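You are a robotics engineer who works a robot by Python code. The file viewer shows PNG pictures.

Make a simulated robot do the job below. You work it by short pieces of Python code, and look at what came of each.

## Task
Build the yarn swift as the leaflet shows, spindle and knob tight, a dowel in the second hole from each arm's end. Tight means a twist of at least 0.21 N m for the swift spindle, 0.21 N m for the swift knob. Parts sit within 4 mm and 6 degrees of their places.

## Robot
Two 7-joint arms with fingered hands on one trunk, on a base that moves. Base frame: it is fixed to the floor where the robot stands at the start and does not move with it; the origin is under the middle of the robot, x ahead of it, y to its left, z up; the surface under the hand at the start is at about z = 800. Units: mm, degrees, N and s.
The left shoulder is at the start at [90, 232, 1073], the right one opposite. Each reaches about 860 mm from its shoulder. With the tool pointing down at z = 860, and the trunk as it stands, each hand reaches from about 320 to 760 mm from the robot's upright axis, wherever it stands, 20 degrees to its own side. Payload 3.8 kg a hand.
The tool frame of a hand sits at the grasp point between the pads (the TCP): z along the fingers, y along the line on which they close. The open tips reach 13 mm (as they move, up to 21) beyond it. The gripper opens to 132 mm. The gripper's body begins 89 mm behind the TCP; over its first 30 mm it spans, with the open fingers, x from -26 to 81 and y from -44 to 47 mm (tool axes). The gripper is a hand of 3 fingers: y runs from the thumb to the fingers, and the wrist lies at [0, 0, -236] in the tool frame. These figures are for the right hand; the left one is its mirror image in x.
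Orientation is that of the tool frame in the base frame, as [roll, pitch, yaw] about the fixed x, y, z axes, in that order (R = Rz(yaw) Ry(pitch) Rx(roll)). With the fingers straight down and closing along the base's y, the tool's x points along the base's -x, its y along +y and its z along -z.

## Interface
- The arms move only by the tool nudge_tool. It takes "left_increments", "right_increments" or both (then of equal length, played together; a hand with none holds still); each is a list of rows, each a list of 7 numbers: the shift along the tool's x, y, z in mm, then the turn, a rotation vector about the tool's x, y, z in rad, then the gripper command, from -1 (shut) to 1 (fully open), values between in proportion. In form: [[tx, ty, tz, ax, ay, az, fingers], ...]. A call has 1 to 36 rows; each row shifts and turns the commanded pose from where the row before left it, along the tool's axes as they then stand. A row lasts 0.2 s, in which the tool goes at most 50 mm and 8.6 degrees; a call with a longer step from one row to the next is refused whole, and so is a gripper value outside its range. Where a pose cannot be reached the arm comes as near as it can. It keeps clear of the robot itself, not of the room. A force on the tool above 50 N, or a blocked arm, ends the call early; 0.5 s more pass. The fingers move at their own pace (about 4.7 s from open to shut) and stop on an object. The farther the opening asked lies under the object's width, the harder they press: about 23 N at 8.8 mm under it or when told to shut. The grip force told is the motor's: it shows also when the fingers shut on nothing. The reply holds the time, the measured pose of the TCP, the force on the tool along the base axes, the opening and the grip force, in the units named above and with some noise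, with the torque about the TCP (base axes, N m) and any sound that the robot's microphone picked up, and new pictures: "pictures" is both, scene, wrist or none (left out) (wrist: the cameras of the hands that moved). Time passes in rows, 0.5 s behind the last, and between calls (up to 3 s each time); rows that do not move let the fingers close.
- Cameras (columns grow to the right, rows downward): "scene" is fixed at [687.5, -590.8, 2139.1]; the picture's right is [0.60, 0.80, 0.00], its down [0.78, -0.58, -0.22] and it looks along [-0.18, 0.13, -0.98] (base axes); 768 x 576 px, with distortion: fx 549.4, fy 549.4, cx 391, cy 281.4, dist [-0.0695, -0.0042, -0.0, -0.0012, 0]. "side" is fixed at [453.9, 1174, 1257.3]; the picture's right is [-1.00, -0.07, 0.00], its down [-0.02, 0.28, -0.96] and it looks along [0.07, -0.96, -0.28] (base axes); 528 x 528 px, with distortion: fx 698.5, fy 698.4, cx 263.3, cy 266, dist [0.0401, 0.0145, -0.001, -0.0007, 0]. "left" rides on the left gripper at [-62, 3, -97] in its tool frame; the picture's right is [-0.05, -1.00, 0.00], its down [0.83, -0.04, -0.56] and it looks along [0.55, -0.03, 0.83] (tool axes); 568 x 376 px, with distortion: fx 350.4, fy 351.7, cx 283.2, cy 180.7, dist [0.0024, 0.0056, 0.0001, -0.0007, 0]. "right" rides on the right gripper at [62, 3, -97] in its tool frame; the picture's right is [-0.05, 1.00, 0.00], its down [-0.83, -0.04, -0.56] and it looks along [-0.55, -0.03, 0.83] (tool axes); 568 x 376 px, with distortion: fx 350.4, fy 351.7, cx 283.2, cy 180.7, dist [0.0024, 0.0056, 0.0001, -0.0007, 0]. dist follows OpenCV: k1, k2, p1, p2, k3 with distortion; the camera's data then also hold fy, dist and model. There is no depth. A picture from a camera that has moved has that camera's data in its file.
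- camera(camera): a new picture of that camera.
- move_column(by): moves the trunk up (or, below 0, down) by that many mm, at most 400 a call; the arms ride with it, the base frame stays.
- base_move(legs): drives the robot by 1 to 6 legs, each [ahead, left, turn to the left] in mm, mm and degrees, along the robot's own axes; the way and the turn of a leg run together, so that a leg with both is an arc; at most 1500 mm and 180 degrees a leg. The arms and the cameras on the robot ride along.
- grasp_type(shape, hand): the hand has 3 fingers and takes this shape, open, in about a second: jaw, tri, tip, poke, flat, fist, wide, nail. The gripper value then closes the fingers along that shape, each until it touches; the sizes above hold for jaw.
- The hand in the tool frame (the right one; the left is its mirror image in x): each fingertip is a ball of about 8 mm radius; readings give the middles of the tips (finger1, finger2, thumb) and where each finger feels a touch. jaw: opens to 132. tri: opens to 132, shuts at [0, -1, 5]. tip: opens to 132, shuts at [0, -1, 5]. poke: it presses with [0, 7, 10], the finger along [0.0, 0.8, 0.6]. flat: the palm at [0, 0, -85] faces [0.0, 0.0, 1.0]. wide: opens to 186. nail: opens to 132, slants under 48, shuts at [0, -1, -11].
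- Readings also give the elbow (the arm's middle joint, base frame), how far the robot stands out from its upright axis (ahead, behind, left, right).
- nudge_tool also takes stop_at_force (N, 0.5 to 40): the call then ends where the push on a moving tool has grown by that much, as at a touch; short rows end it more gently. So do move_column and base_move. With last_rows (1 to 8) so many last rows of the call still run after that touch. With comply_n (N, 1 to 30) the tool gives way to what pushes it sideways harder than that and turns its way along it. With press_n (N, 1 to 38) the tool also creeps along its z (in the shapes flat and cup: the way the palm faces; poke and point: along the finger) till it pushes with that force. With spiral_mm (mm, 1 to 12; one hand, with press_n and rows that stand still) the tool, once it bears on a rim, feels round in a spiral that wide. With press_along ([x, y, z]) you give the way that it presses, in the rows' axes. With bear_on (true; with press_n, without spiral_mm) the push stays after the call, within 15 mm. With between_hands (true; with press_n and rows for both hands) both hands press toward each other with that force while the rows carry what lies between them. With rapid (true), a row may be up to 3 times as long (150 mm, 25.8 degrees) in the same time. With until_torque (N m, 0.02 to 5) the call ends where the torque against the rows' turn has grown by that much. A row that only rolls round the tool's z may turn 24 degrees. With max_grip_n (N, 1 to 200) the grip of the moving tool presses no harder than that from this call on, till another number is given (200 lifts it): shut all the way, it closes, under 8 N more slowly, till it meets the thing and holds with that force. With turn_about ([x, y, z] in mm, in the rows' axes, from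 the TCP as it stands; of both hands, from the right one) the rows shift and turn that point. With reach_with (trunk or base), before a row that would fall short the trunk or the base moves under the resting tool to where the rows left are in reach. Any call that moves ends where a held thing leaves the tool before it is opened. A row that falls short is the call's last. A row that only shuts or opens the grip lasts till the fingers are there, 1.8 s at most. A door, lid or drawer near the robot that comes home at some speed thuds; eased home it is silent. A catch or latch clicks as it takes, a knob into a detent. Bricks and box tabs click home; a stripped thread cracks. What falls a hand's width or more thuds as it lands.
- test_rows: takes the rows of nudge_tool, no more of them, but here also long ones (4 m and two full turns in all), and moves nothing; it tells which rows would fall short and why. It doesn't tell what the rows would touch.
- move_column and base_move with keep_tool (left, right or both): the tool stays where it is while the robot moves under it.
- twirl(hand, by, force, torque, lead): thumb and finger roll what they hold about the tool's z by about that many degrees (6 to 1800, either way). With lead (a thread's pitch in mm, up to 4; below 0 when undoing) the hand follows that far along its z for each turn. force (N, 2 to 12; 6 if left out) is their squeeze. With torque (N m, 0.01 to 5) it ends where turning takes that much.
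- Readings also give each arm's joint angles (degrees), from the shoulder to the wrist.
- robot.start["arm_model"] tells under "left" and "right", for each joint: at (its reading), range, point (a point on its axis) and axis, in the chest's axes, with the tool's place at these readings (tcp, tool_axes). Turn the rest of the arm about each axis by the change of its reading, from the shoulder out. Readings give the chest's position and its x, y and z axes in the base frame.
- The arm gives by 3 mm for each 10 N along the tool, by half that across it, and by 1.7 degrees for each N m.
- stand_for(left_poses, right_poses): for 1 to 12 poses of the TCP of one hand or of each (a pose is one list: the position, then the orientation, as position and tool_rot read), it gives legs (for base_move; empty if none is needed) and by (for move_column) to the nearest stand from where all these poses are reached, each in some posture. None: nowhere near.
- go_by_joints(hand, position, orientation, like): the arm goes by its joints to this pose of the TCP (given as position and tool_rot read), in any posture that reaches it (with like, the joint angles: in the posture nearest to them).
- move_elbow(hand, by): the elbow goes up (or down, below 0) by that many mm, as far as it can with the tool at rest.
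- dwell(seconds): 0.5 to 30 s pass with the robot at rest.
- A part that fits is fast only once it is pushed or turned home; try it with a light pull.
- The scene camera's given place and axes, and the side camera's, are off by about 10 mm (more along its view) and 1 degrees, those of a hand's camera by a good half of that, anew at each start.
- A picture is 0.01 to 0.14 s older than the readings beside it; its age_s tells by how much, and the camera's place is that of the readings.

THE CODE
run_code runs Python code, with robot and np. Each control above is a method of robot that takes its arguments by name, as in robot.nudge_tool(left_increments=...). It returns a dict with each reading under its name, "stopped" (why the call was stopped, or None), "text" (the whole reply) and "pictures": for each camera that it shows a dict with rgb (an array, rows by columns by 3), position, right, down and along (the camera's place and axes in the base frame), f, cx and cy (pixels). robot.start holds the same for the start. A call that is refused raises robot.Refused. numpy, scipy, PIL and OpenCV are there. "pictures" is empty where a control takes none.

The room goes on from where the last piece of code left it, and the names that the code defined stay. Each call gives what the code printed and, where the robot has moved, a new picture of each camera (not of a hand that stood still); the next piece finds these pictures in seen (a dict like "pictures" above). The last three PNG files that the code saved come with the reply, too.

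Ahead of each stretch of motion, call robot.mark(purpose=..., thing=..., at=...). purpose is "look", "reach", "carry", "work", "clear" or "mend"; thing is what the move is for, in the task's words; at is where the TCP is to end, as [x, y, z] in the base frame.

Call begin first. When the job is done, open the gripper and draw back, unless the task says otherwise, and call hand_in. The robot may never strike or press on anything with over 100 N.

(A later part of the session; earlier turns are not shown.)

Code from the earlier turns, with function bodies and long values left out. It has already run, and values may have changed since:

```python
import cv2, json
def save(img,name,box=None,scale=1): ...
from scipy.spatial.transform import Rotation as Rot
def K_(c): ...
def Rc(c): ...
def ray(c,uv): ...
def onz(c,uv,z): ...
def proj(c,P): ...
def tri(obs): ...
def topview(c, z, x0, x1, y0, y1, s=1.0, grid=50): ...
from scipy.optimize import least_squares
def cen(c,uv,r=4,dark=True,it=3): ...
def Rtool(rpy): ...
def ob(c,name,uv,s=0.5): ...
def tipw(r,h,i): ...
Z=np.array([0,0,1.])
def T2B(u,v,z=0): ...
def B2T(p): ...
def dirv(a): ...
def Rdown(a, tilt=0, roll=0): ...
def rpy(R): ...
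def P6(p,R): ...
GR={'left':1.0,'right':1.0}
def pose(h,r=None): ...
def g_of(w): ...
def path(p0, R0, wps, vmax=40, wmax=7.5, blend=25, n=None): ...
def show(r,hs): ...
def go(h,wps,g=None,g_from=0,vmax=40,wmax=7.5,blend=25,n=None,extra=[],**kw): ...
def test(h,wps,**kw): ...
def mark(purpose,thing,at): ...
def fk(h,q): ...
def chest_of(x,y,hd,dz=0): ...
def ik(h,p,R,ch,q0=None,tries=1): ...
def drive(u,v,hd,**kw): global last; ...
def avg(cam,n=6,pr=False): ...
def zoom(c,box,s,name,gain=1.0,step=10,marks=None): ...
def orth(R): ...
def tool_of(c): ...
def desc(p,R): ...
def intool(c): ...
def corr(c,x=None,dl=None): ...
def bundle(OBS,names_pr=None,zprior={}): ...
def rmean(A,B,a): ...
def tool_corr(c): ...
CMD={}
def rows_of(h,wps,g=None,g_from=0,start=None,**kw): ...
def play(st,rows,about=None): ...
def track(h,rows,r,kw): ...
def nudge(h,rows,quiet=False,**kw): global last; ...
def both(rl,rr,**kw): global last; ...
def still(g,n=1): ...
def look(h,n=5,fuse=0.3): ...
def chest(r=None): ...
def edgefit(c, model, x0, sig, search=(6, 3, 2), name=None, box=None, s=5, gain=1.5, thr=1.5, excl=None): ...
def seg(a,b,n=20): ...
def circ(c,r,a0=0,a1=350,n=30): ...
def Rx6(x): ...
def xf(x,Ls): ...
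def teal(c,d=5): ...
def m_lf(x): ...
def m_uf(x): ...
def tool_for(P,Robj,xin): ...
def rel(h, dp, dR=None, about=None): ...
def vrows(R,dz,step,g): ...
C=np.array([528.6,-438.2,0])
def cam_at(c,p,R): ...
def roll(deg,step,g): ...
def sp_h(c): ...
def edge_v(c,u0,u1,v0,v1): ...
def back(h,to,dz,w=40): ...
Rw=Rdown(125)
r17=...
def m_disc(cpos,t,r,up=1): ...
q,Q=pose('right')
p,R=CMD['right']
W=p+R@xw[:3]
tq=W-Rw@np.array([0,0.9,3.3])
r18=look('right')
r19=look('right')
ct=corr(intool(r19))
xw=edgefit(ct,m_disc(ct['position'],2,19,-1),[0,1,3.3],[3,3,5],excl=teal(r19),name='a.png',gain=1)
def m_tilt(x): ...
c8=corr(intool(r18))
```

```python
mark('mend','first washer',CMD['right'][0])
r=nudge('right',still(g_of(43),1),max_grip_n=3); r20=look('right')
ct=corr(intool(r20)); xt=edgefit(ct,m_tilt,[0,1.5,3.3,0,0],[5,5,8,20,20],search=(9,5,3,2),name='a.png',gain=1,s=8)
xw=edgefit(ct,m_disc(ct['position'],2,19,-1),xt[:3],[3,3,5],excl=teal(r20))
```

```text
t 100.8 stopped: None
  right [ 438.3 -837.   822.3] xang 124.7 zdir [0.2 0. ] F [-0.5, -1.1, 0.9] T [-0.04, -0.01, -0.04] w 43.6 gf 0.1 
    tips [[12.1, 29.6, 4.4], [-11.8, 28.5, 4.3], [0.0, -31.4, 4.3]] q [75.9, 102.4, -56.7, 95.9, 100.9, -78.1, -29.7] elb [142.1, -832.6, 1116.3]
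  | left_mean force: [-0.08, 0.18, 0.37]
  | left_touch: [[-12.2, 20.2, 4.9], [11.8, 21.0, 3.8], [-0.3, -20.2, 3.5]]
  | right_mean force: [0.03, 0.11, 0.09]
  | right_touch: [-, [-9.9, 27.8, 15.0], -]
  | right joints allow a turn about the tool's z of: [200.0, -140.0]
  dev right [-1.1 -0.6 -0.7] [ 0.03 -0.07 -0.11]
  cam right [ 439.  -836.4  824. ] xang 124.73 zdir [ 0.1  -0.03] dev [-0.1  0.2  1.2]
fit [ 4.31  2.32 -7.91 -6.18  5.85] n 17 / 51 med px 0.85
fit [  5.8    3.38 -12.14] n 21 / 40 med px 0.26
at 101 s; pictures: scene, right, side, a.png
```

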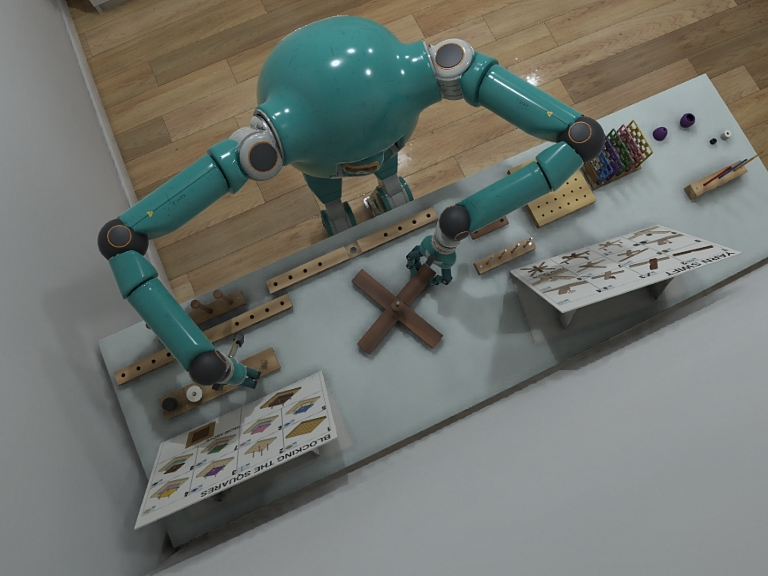

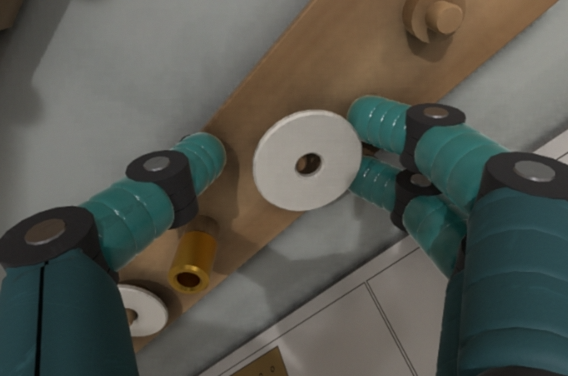

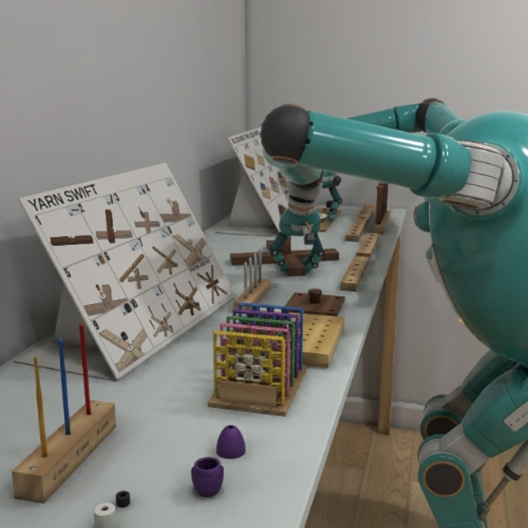

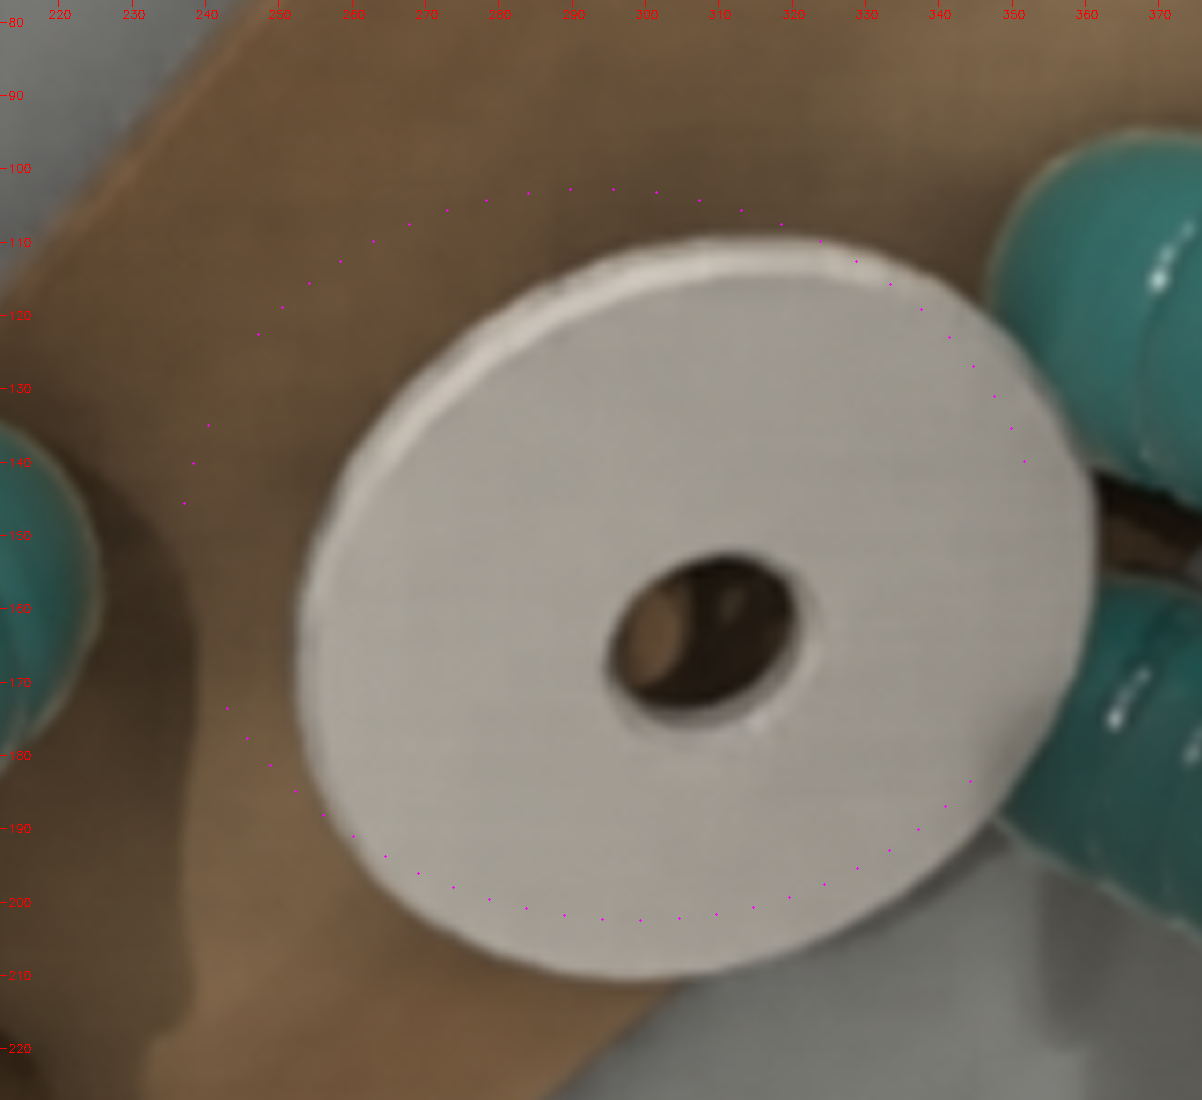

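```python
def white_edge(c,seed,thr=None):
    f=c['f32']; g=f[...,2]*1.0-np.clip(f[...,1]-f[...,0],0,None)*3
    v=g[int(seed[1]),int(seed[0])]; m=(g>(thr or 0.6*v)).astype(np.uint8)
    n,lab=cv2.connectedComponents(m); m=(lab==lab[int(seed[1]),int(seed[0])]).astype(np.uint8)
    cs,_=cv2.findContours(m,cv2.RETR_EXTERNAL,cv2.CHAIN_APPROX_NONE); return max(cs,key=len)[:,0].astype(float)
def m_wash(cpos):
    def m(x):
        R=Rot.from_euler('xy',x[3:5],degrees=True).as_matrix(); d=R.T@(cpos-x[:3]); a=np.degrees(np.arctan2(d[1],d[0]))
        return [l@R.T+x[:3] for l in (circ((0,0,0),19,a+85,a+275,36),circ((0,0,2),19,a-65,a+65,24))]
    return m
for x0 in ([0,7,-3,15,0],[0,7,-3,-15,30],[0,7,-3,-10,60]):
    e=white_edge(ct,(280,170)); from scipy.spatial import cKDTree; kd=cKDTree(e); mm=m_wash(ct['position'])
    s=least_squares(lambda x:kd.query(np.concatenate([proj(ct,l) for l in mm(x)]))[0],np.array(x0,float),diff_step=None,loss='soft_l1'); print(s.x,s.cost)
    xt=edgefit(ct,mm,s.x,[5,5,8,20,20],search=(4,3,2))
zoom(avg('side',12),(305,195,345,235),20,'b.png',1.3,5)
zoom(r20,(180,60,440,260),5.5,'a.png',1.5)
```

```text
[-0.61  7.11 -3.47 14.38 -1.18] 17.408247270654122
fit [-0.19  7.06 -4.34 13.55 -0.28] n 60 / 60 med px 0.14
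[ -3.66   6.13   3.14  -4.53 -21.52] 100.44816722446495
fit [  8.36   4.97 -18.3    6.2  -14.5 ] n 31 / 60 med px 0.45
[ -3.26   6.28   2.55  -5.6  -23.43] 98.21446664199894
fit [  1.16   6.32  -4.63  -2.79 -23.72] n 37 / 60 med px 0.58
at 101 s; pictures: b.png, a.png
```

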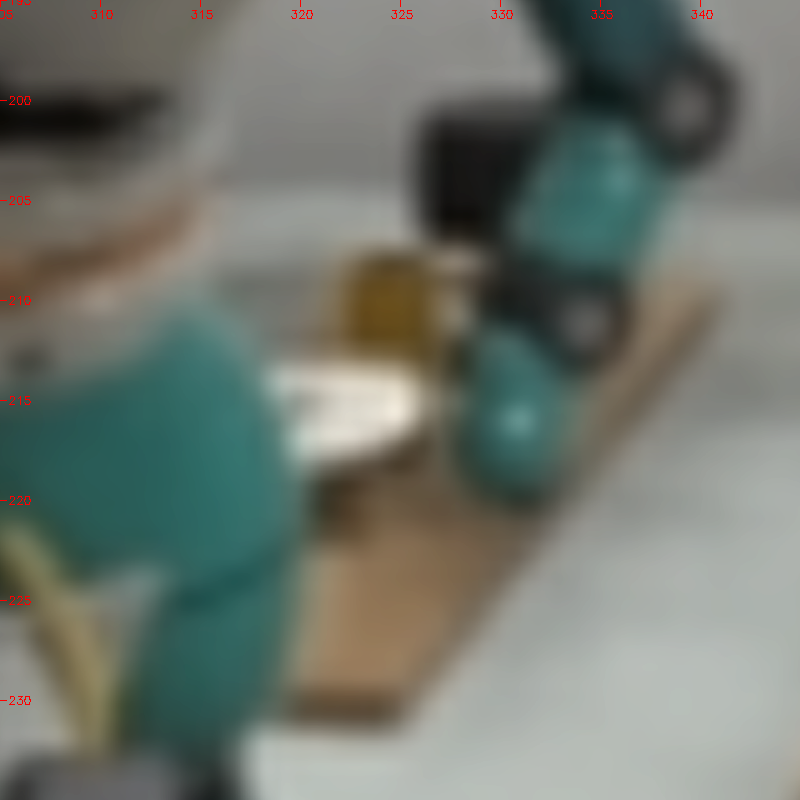

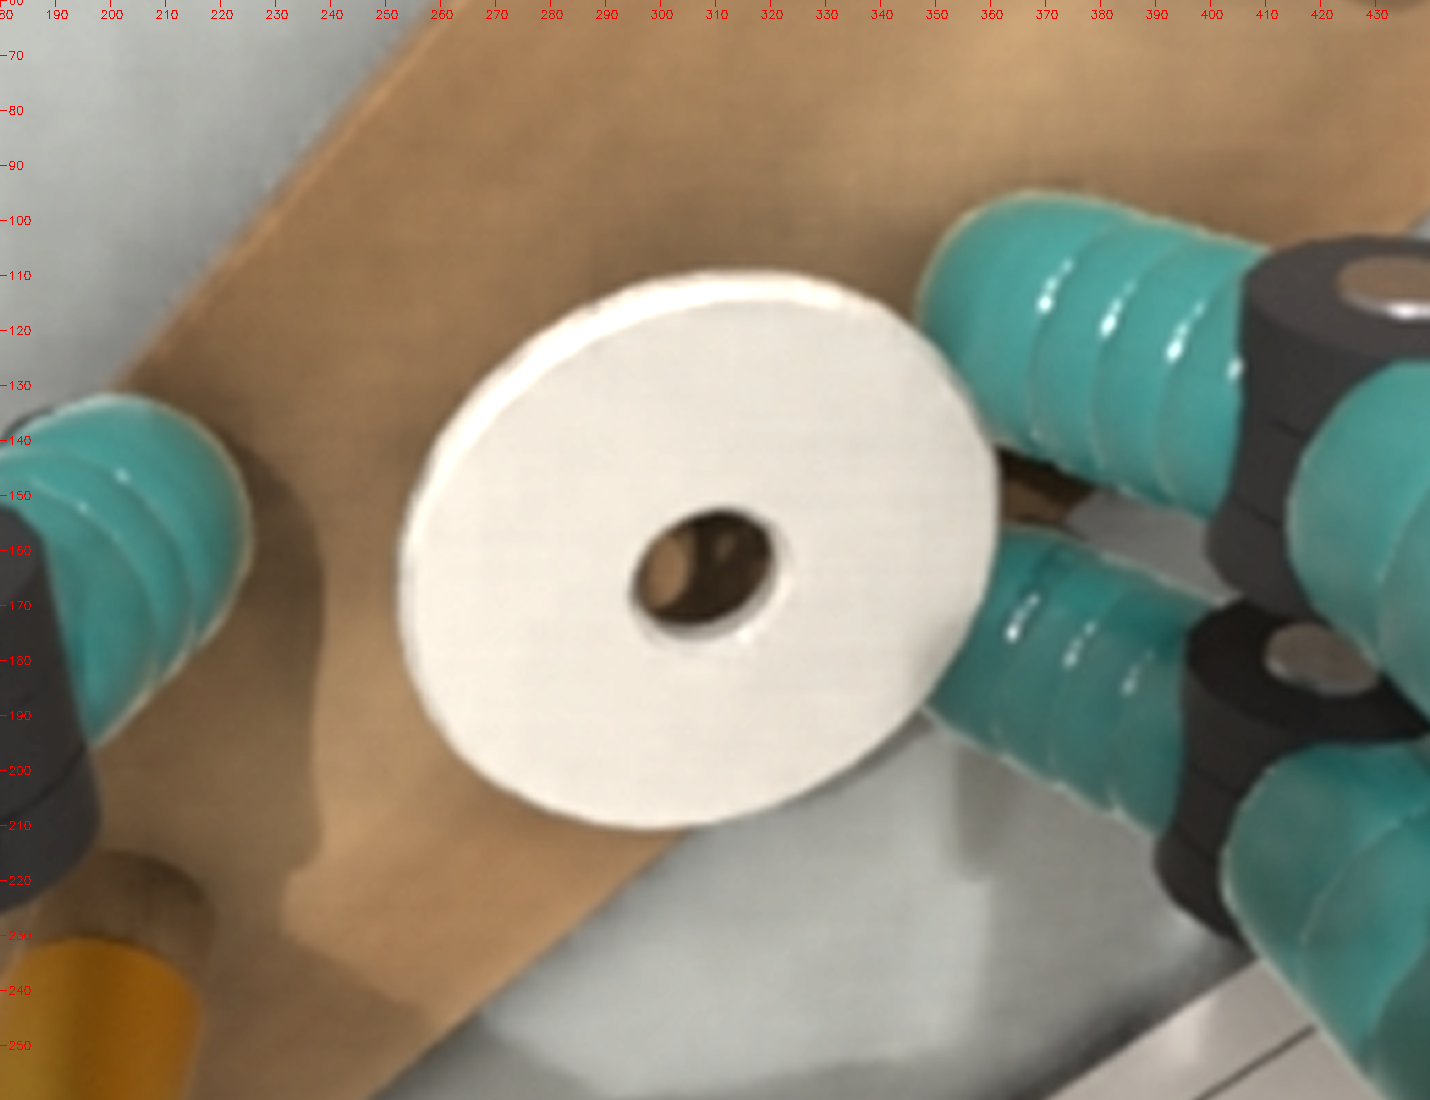

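```python
def wfit(c,x0,seed=(270,150),name=None):
    ct=corr(intool(c)); e=white_edge(ct,seed); kd=cKDTree(e); mm=m_wash(ct['position'])
    s=least_squares(lambda x:np.concatenate([kd.query(np.concatenate([proj(ct,l) for l in mm(x)]))[0],0.02*(x-x0)]),np.array(x0,float),loss='soft_l1')
    return edgefit(ct,mm,s.x,[5,5,8,20,20],search=(4,3,2),excl=teal(c,3),name=name,gain=1.2,s=8)
r=nudge('right',still(g_of(33),1),max_grip_n=3); r21=look('right')
xt=wfit(r21,[0,1.5,0,0,0],name='a.png')
```

```text
t 101.8 stopped: None
  right [ 438.8 -837.9  822.7] xang 124.7 zdir [0.2 0. ] F [0.3, 0.1, 0.9] T [-0.01, 0.02, -0.03] w 32.1 gf 0.0 
    tips [[11.5, 23.2, 5.1], [-12.3, 23.9, 4.4], [0.2, -25.3, 3.2]] q [75.9, 102.5, -56.6, 95.9, 100.9, -78.1, -29.7] elb [142.1, -832.6, 1116.3]
  | left_mean force: [-0.25, -0.28, 0.09]
  | left_touch: [[-11.4, 19.6, 5.3], [12.0, 19.7, 3.6], [-0.1, -19.4, 3.9]]
  | right_mean force: [0.43, 0.22, 0.81]
  | right_touch: [[9.8, 22.3, 11.0], [-7.6, 19.3, 5.3], -]
  | right joints allow a turn about the tool's z of: [200.0, -140.0]
  dev right [-0.3 -1.4 -0.4] [ 0.03 -0.07 -0.06]
  cam right [ 439.5 -836.4  823.3] xang 124.76 zdir [0.13 0.08] dev [0.6 0.6 0.3]
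fit [-0.49  1.06  3.22 -1.06 -0.22] n 56 / 60 med px 0.16
at 102 s; pictures: scene, right, side, a.png
```

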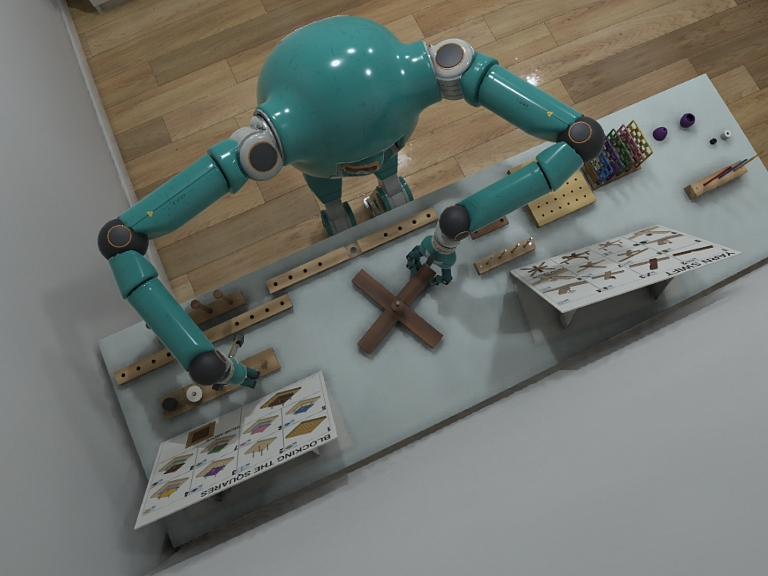

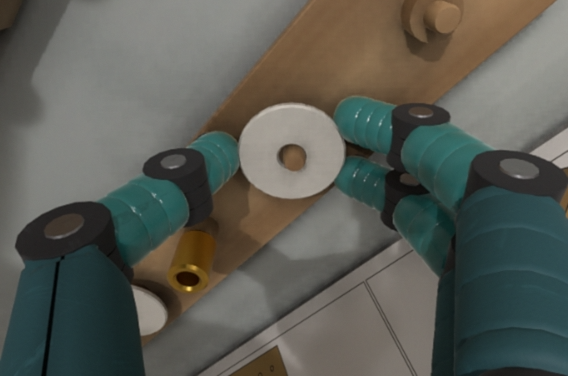

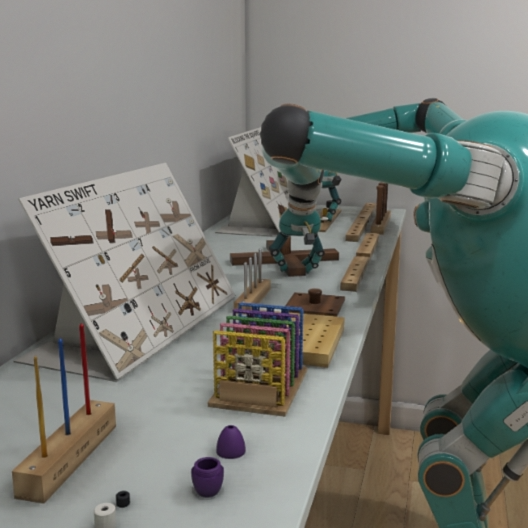

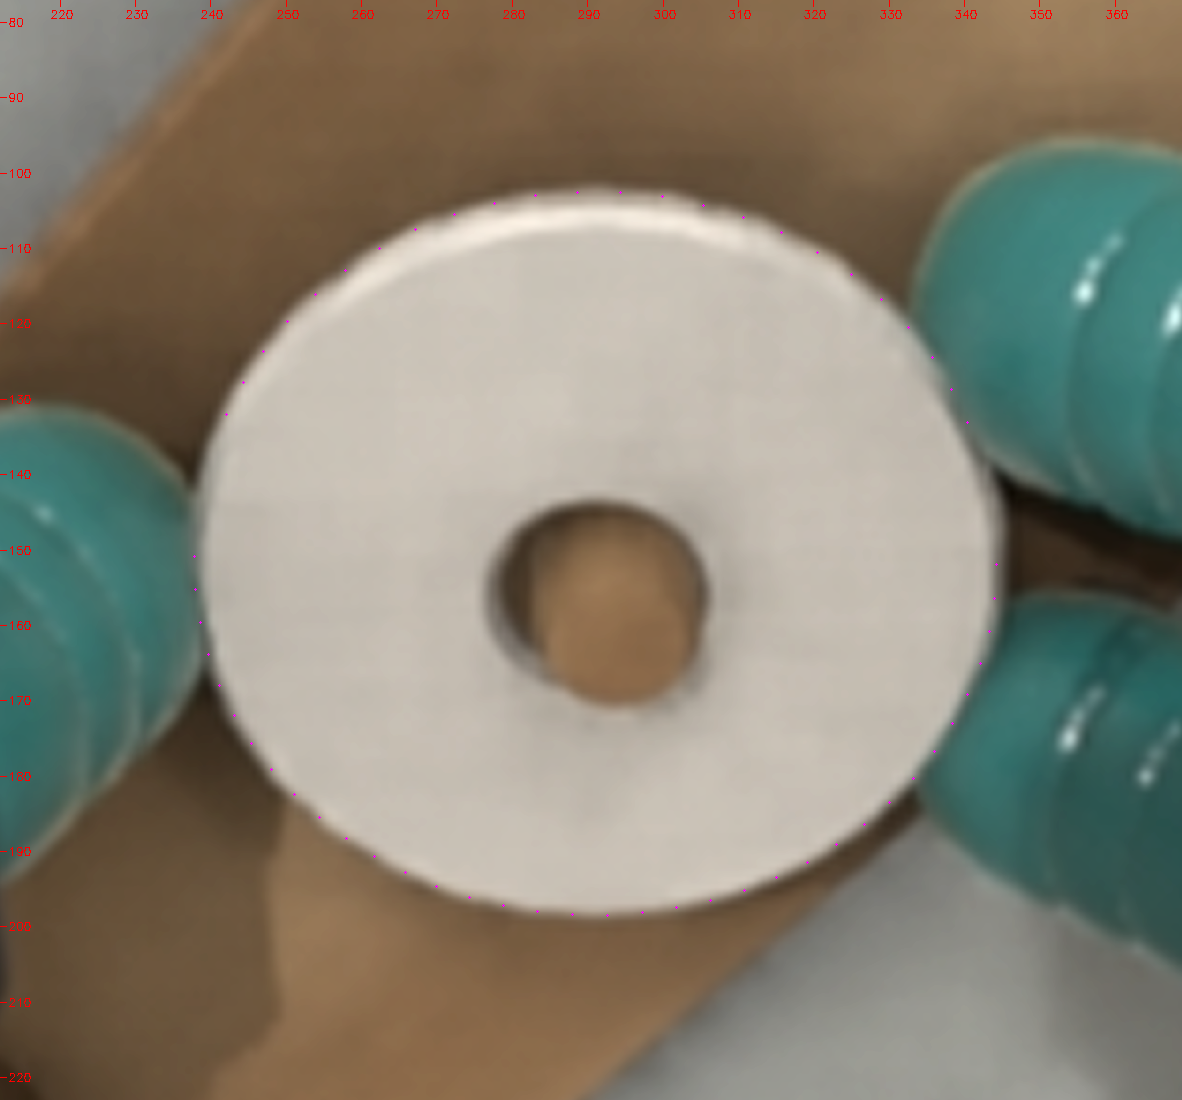

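```python
mark('reach','first washer',CMD['right'][0])
r=nudge('right',still(g_of(29.5),2),max_grip_n=3); r22=look('right')
xt=wfit(r22,[0,1.5,3,0,0],name='a.png')
```

```text
t 102.5 stopped: None
  right [ 438.4 -838.1  822.4] xang 124.7 zdir [ 0.1 -0.1] F [0.0, 0.5, 1.0] T [-0.04, 0.05, -0.03] w 30.9 gf 3.3 
    tips [[11.5, 23.2, 5.1], [-12.3, 23.9, 4.4], [0.0, -24.4, 4.0]] q [75.9, 102.4, -56.7, 95.9, 100.8, -78.2, -29.7] elb [142.1, -832.6, 1116.3]
  | left_mean force: [-0.17, -0.25, -0.16]
  | left_touch: [[-11.5, 20.1, 5.5], [11.9, 20.6, 3.9], [0.3, -19.5, 4.0]]
  | right_mean force: [0.13, 0.78, 1.38]
  | right_touch: [[8.9, 19.3, 2.8], [-8.5, 18.7, 3.2], [0.3, -20.6, 6.9]]
  | right joints allow a turn about the tool's z of: [200.0, -140.0]
  dev right [-0.8 -1.3 -0.7] [-0.11  0.1  -0.05]
  cam right [ 439.2 -836.6  823. ] xang 124.76 zdir [0.04 0.01] dev [0.3 0.6 0.1]
fit [-0.65  1.39  2.89 -2.43 -0.43] n 52 / 60 med px 0.17
at 103 s; pictures: scene, side, a.png
```

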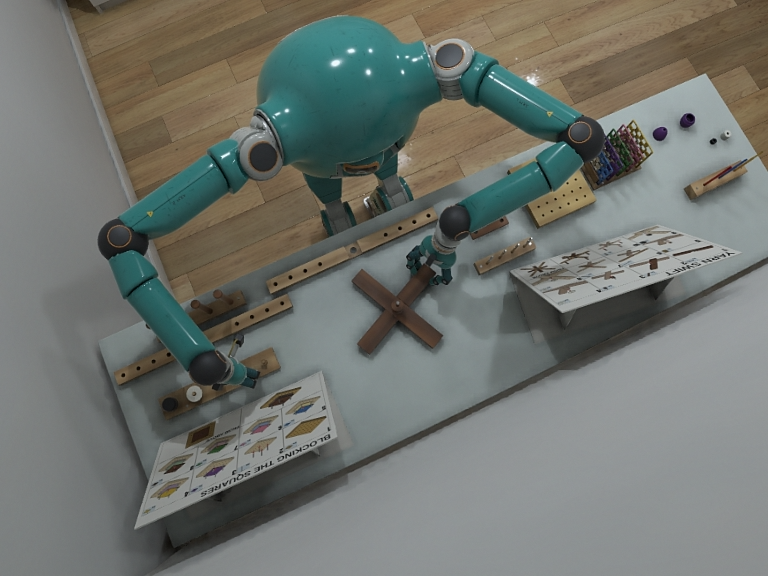

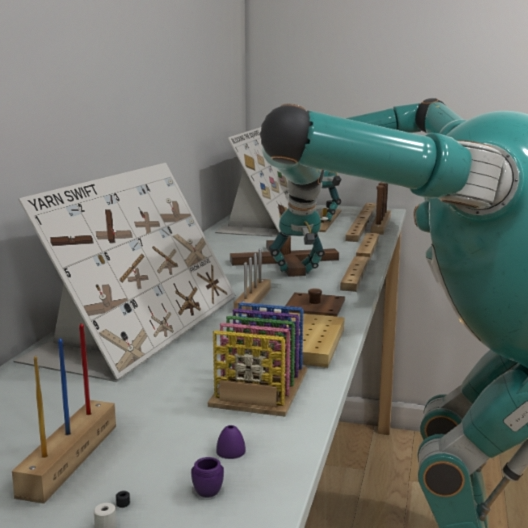

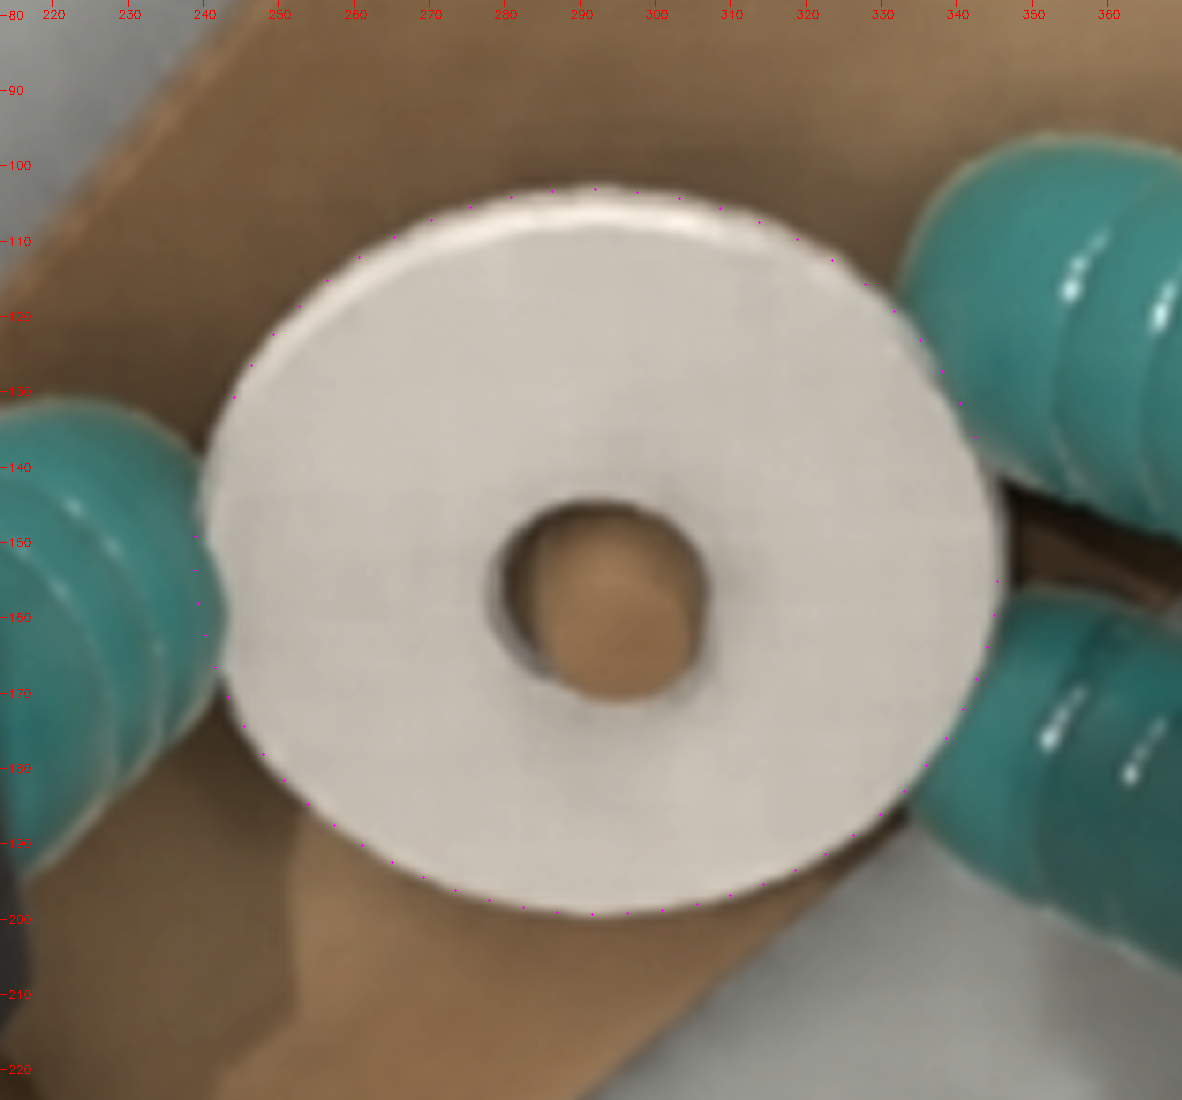

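```python
mark('carry','first washer onto the spindle',C+Z*866)
r=nudge('right',[[0,0.1,-2,0,0,0,GR['right']]]*2); r23=look('right')
xt=wfit(r23,xt,name='a.png')
sd23=avg('side');sc23=avg('scene'); zoom(sc23,(380,290,415,325),25,'b.png',1.8,5,proj(corr(sc23),[C+Z*z for z in (860,900)]))
```

```text
t 103.2 stopped: None
  right [ 439.9 -837.6  827.3] xang 124.7 zdir [ 0.1 -0. ] F [0.2, -1.0, 0.3] T [-0.03, -0.01, -0.01] w 30.8 gf 2.8 
    tips [[12.0, 23.4, 4.6], [-12.3, 23.9, 4.4], [0.0, -24.4, 4.0]] q [76.4, 102.4, -56.2, 95.9, 100.9, -79.0, -29.5] elb [145.9, -835.9, 1116.2]
  | left_touch: [[-11.6, 19.8, 4.9], [12.4, 19.9, 4.3], [0.1, -20.0, 4.2]]
  | right_touch: [[7.8, 18.2, 1.9], [-8.1, 19.3, 2.7], [0.1, -15.9, 4.8]]
  | right joints allow a turn about the tool's z of: [200.0, -140.0]
  dev right [ 0.7 -0.7  0.4] [-0.03 -0.04 -0.04]
  cam right [ 440.3 -836.4  828. ] xang 124.83 zdir [ 0.12 -0.04] dev [0.9 0.7 1. ]
fit [-0.68  1.21  2.67 -2.51 -0.13] n 48 / 60 med px 0.17
at 103 s; pictures: scene, right, side, a.png, b.png
```

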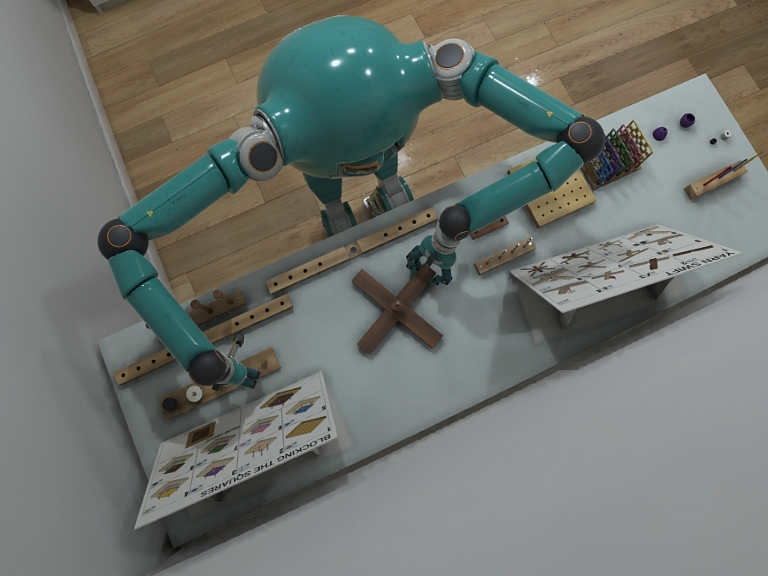

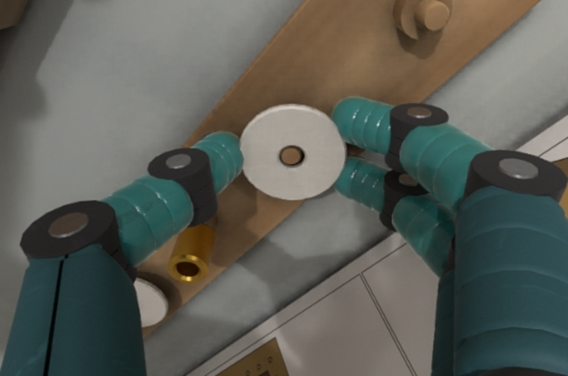

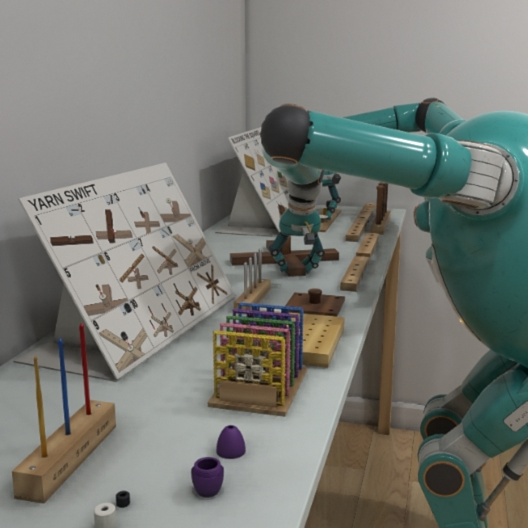

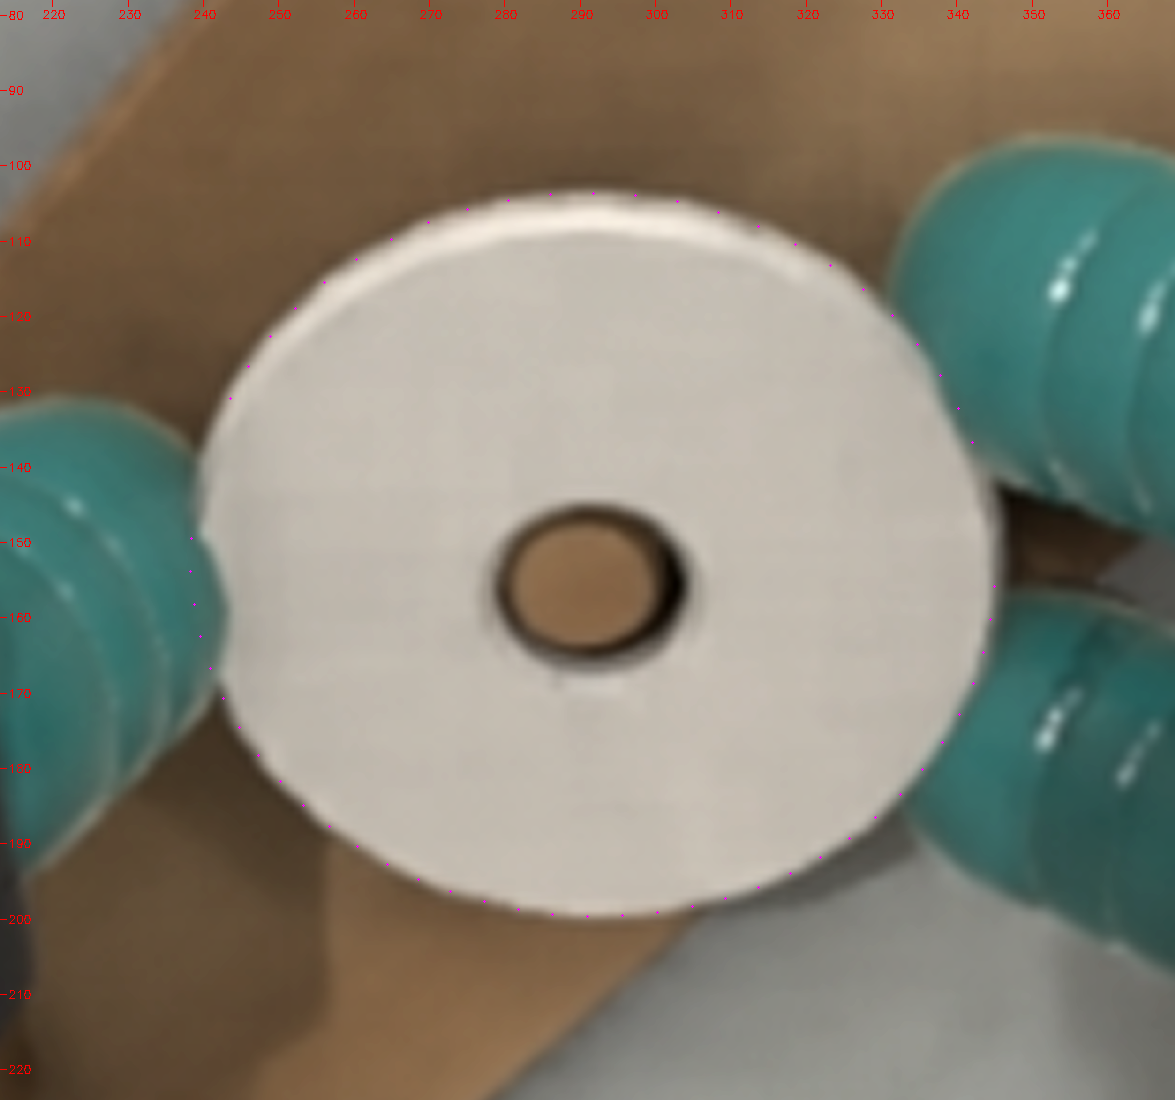

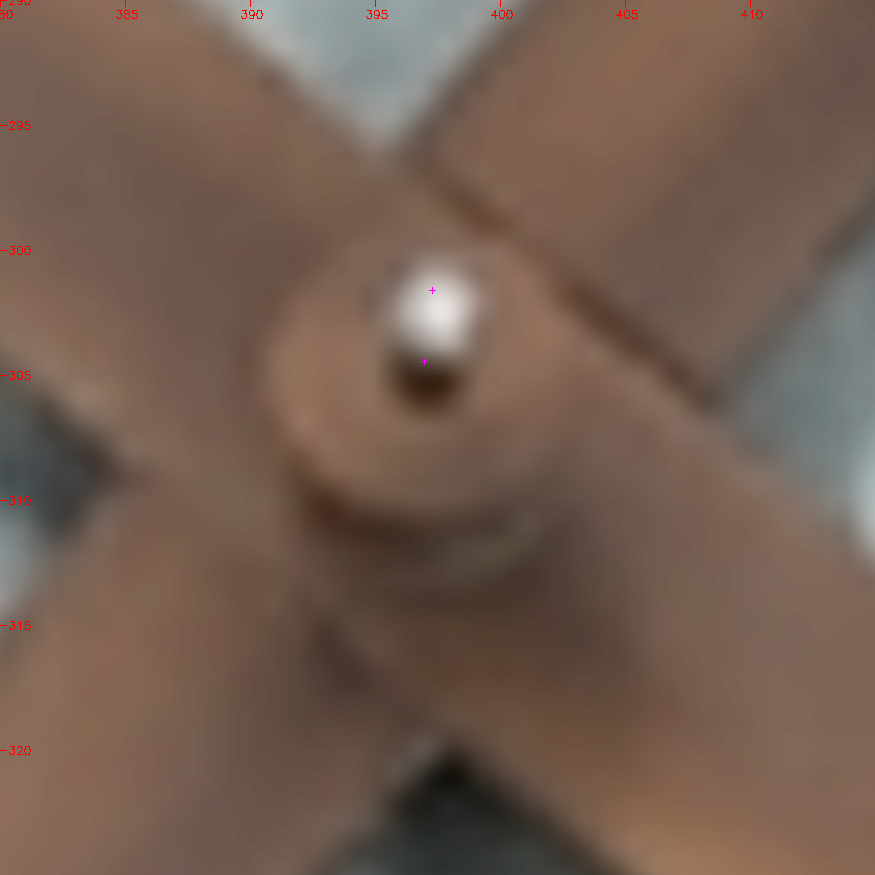

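```python
C=np.array([529.0,-438.2,0]); p,R=CMD['right']; Rw2=Rdown(140)
hv=C+Z*906-Rw2@xt[:3]
r=go('right',[(p+Z*45,R),(T2B(595,-480,925),Rdown(136)),(hv+Z*20,Rw2),(hv,Rw2)],blend=30,vmax=36)
r24=look('right'); xt=wfit(r24,xt)
zoom(r24,(220,70,370,210),8,'a.png',1.3,10)
sd24=avg('side'); zoom(sd24,(260,195,310,245),18,'b.png',1.3,5,proj(corr(sd24),[C+Z*z for z in (860,900)]))
```

```text
t 106.8 stopped: None
  right [ 527.7 -436.6  908. ] xang 140.0 zdir [ 0.1 -0.1] F [0.0, 0.0, -0.8] T [0.03, 0.03, 0.01] w 30.8 gf 2.7 
    tips [[12.0, 23.4, 4.6], [-12.3, 23.9, 4.4], [-1.0, -23.5, 4.3]] q [113.5, 53.7, -64.5, 104.4, 96.6, -98.4, 16.4] elb [380.2, -693.5, 1096.0]
  | left_touch: [[-12.2, 20.3, 5.1], [12.1, 19.8, 3.4], [-0.4, -20.3, 4.1]]
  | right_touch: [[7.9, 17.3, 2.0], [-7.5, 19.0, 1.6], [0.0, -16.2, 3.4]]
  | right joints allow a turn about the tool's z of: [160.0, -180.0]
  dev right [-0.   2.1 -0.7] [-0.06 -0.08 -0.  ]
  cam right [ 528.1 -435.8  908.2] xang 140.04 zdir [ 0.25 -0.08] dev [ 0.4  2.3 -0.3]
fit [-0.57  1.16  2.67 -2.27 -0.03] n 47 / 60 med px 0.16
at 107 s; pictures: scene, right, side, a.png, b.png
```

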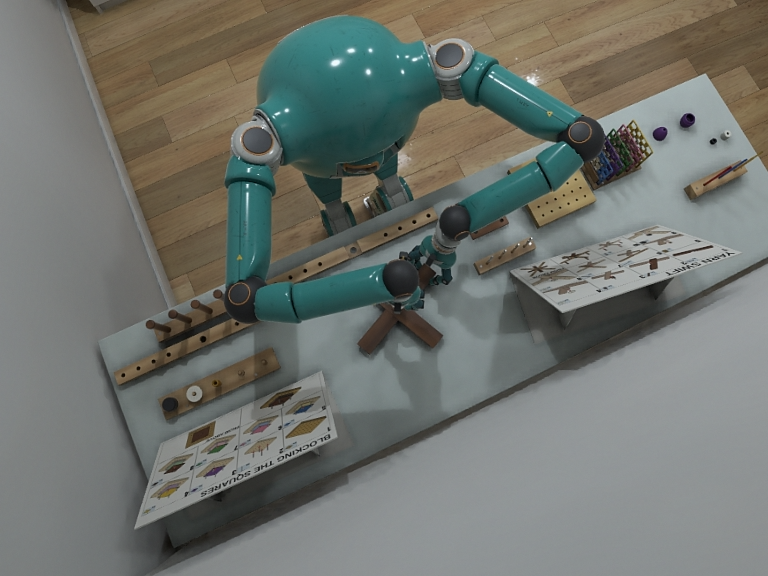

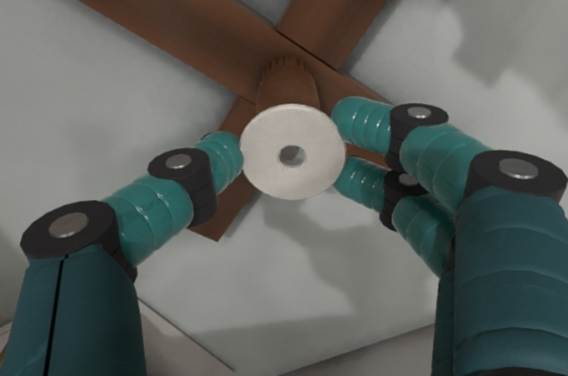

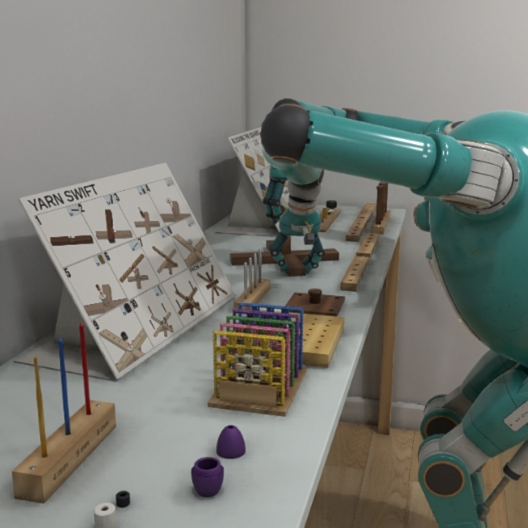

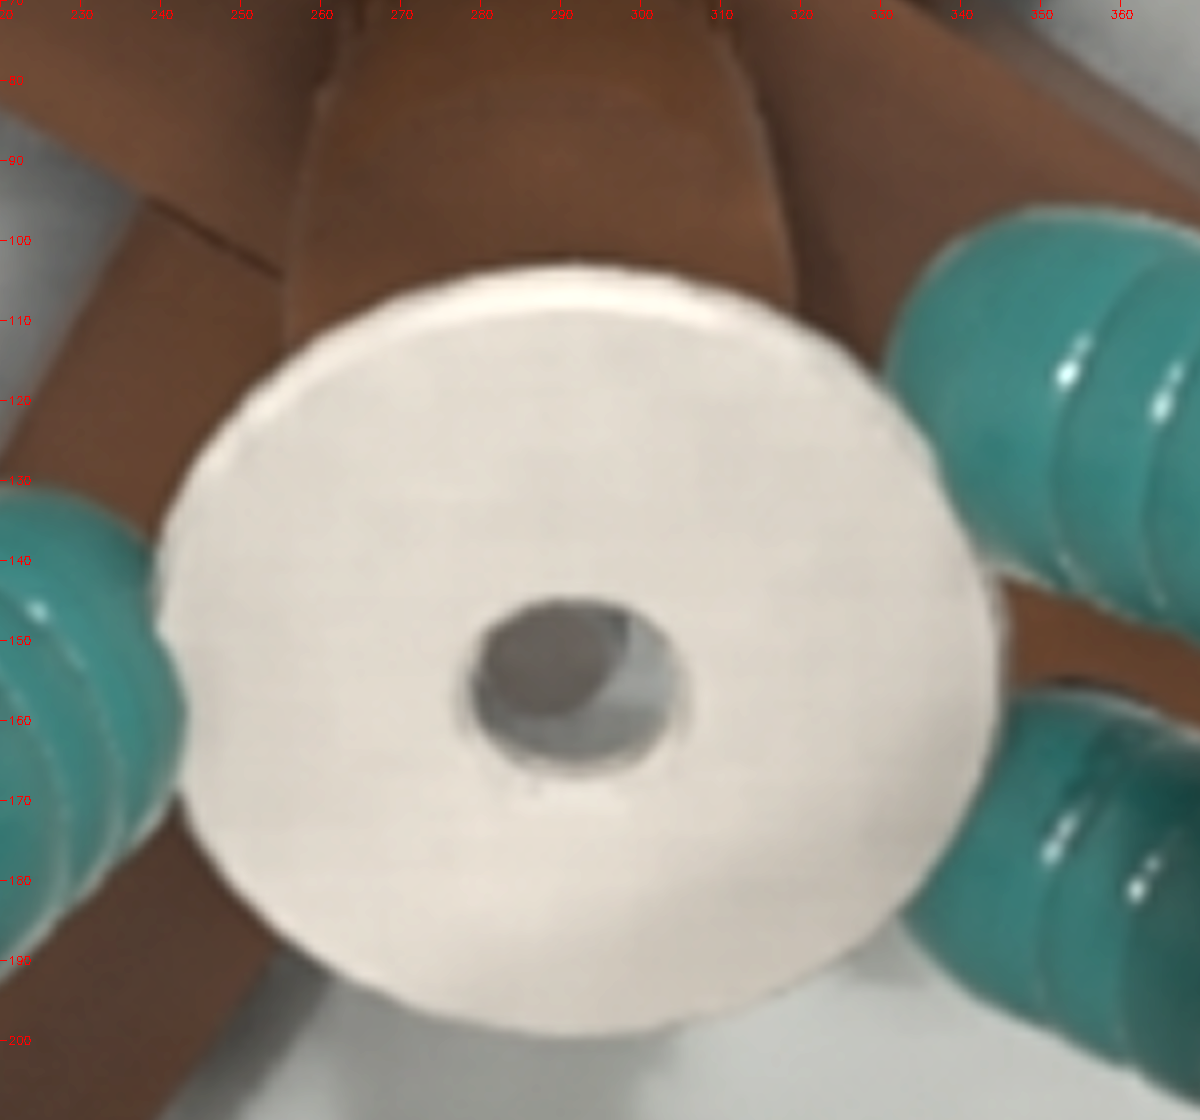

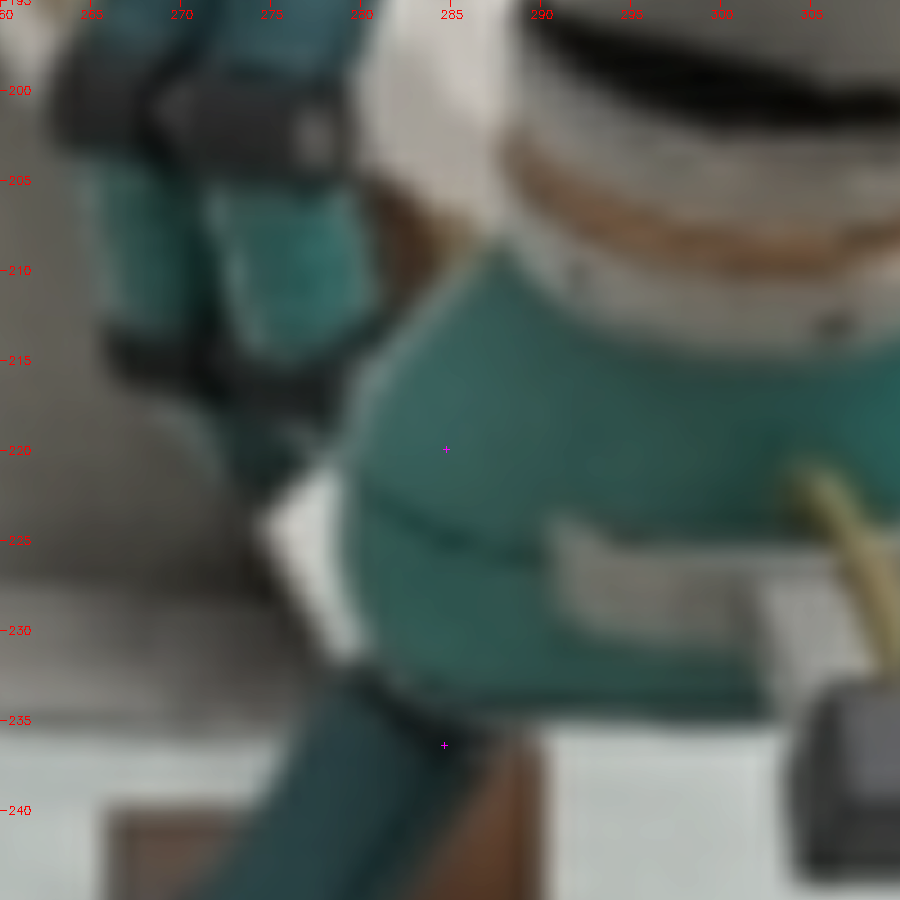

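```python
ct=corr(intool(r24)); p,R=CMD['right']; print(desc(p,R))
for z in (8,9,10): print(z,onz(ct,(288.3,152.2),z))
print('hole',onz(ct,(291.7,155.7),3.2))
cw=cam_at(r24,p,R)
def m_cross(x,z=820,L0=22,L1=128):
    out=[]
    for k in range(4):
        a=dirv(x[3]+90*k); b=dirv(x[3]+90*k+90); c0=np.array(x[:3])
        out+=[seg(c0+L0*a+20*b,c0+L1*a+20*b),seg(c0+L0*a-20*b,c0+L1*a-20*b),seg(c0+130*a+18*b,c0+130*a-18*b,8)]
    return out
xc=edgefit(cw,m_cross,[529,-438.2,820,104.5],[2,2,1,2],search=(3,2),excl=teal(r24,9)|(r24['f32'][...,2]>140),name='a.png',s=2.4,gain=1.6)
print('rod top world',onz(cw,(288.3,152.2),xc[2]+79.5),'washer',p+R@xt[:3])
print(edgefit(cw,lambda x:[circ([x[0],x[1],xc[2]],15.2,140-70,140+70,20)],xc[:2],[2,2],search=(3,2)))
```

```text
[ 527.8 -437.4  908.4] xang 140.01 zdir [ 0.09 -0.04]
8 [-1.78  0.14  8.  ]
9 [-2.34  0.13  9.  ]
10 [-2.89  0.11 10.  ]
hole [-0.61  1.38  3.2 ]
fit [ 529.35 -438.88  820.39  105.18] n 61 / 192 med px 0.18
rod top world [ 529.49 -438.6   899.89] washer [ 529.01 -436.86  905.71]
fit [ 529.81 -438.23] n 12 / 20 med px 0.91
[ 529.81 -438.23]
at 107 s; pictures: a.png
```

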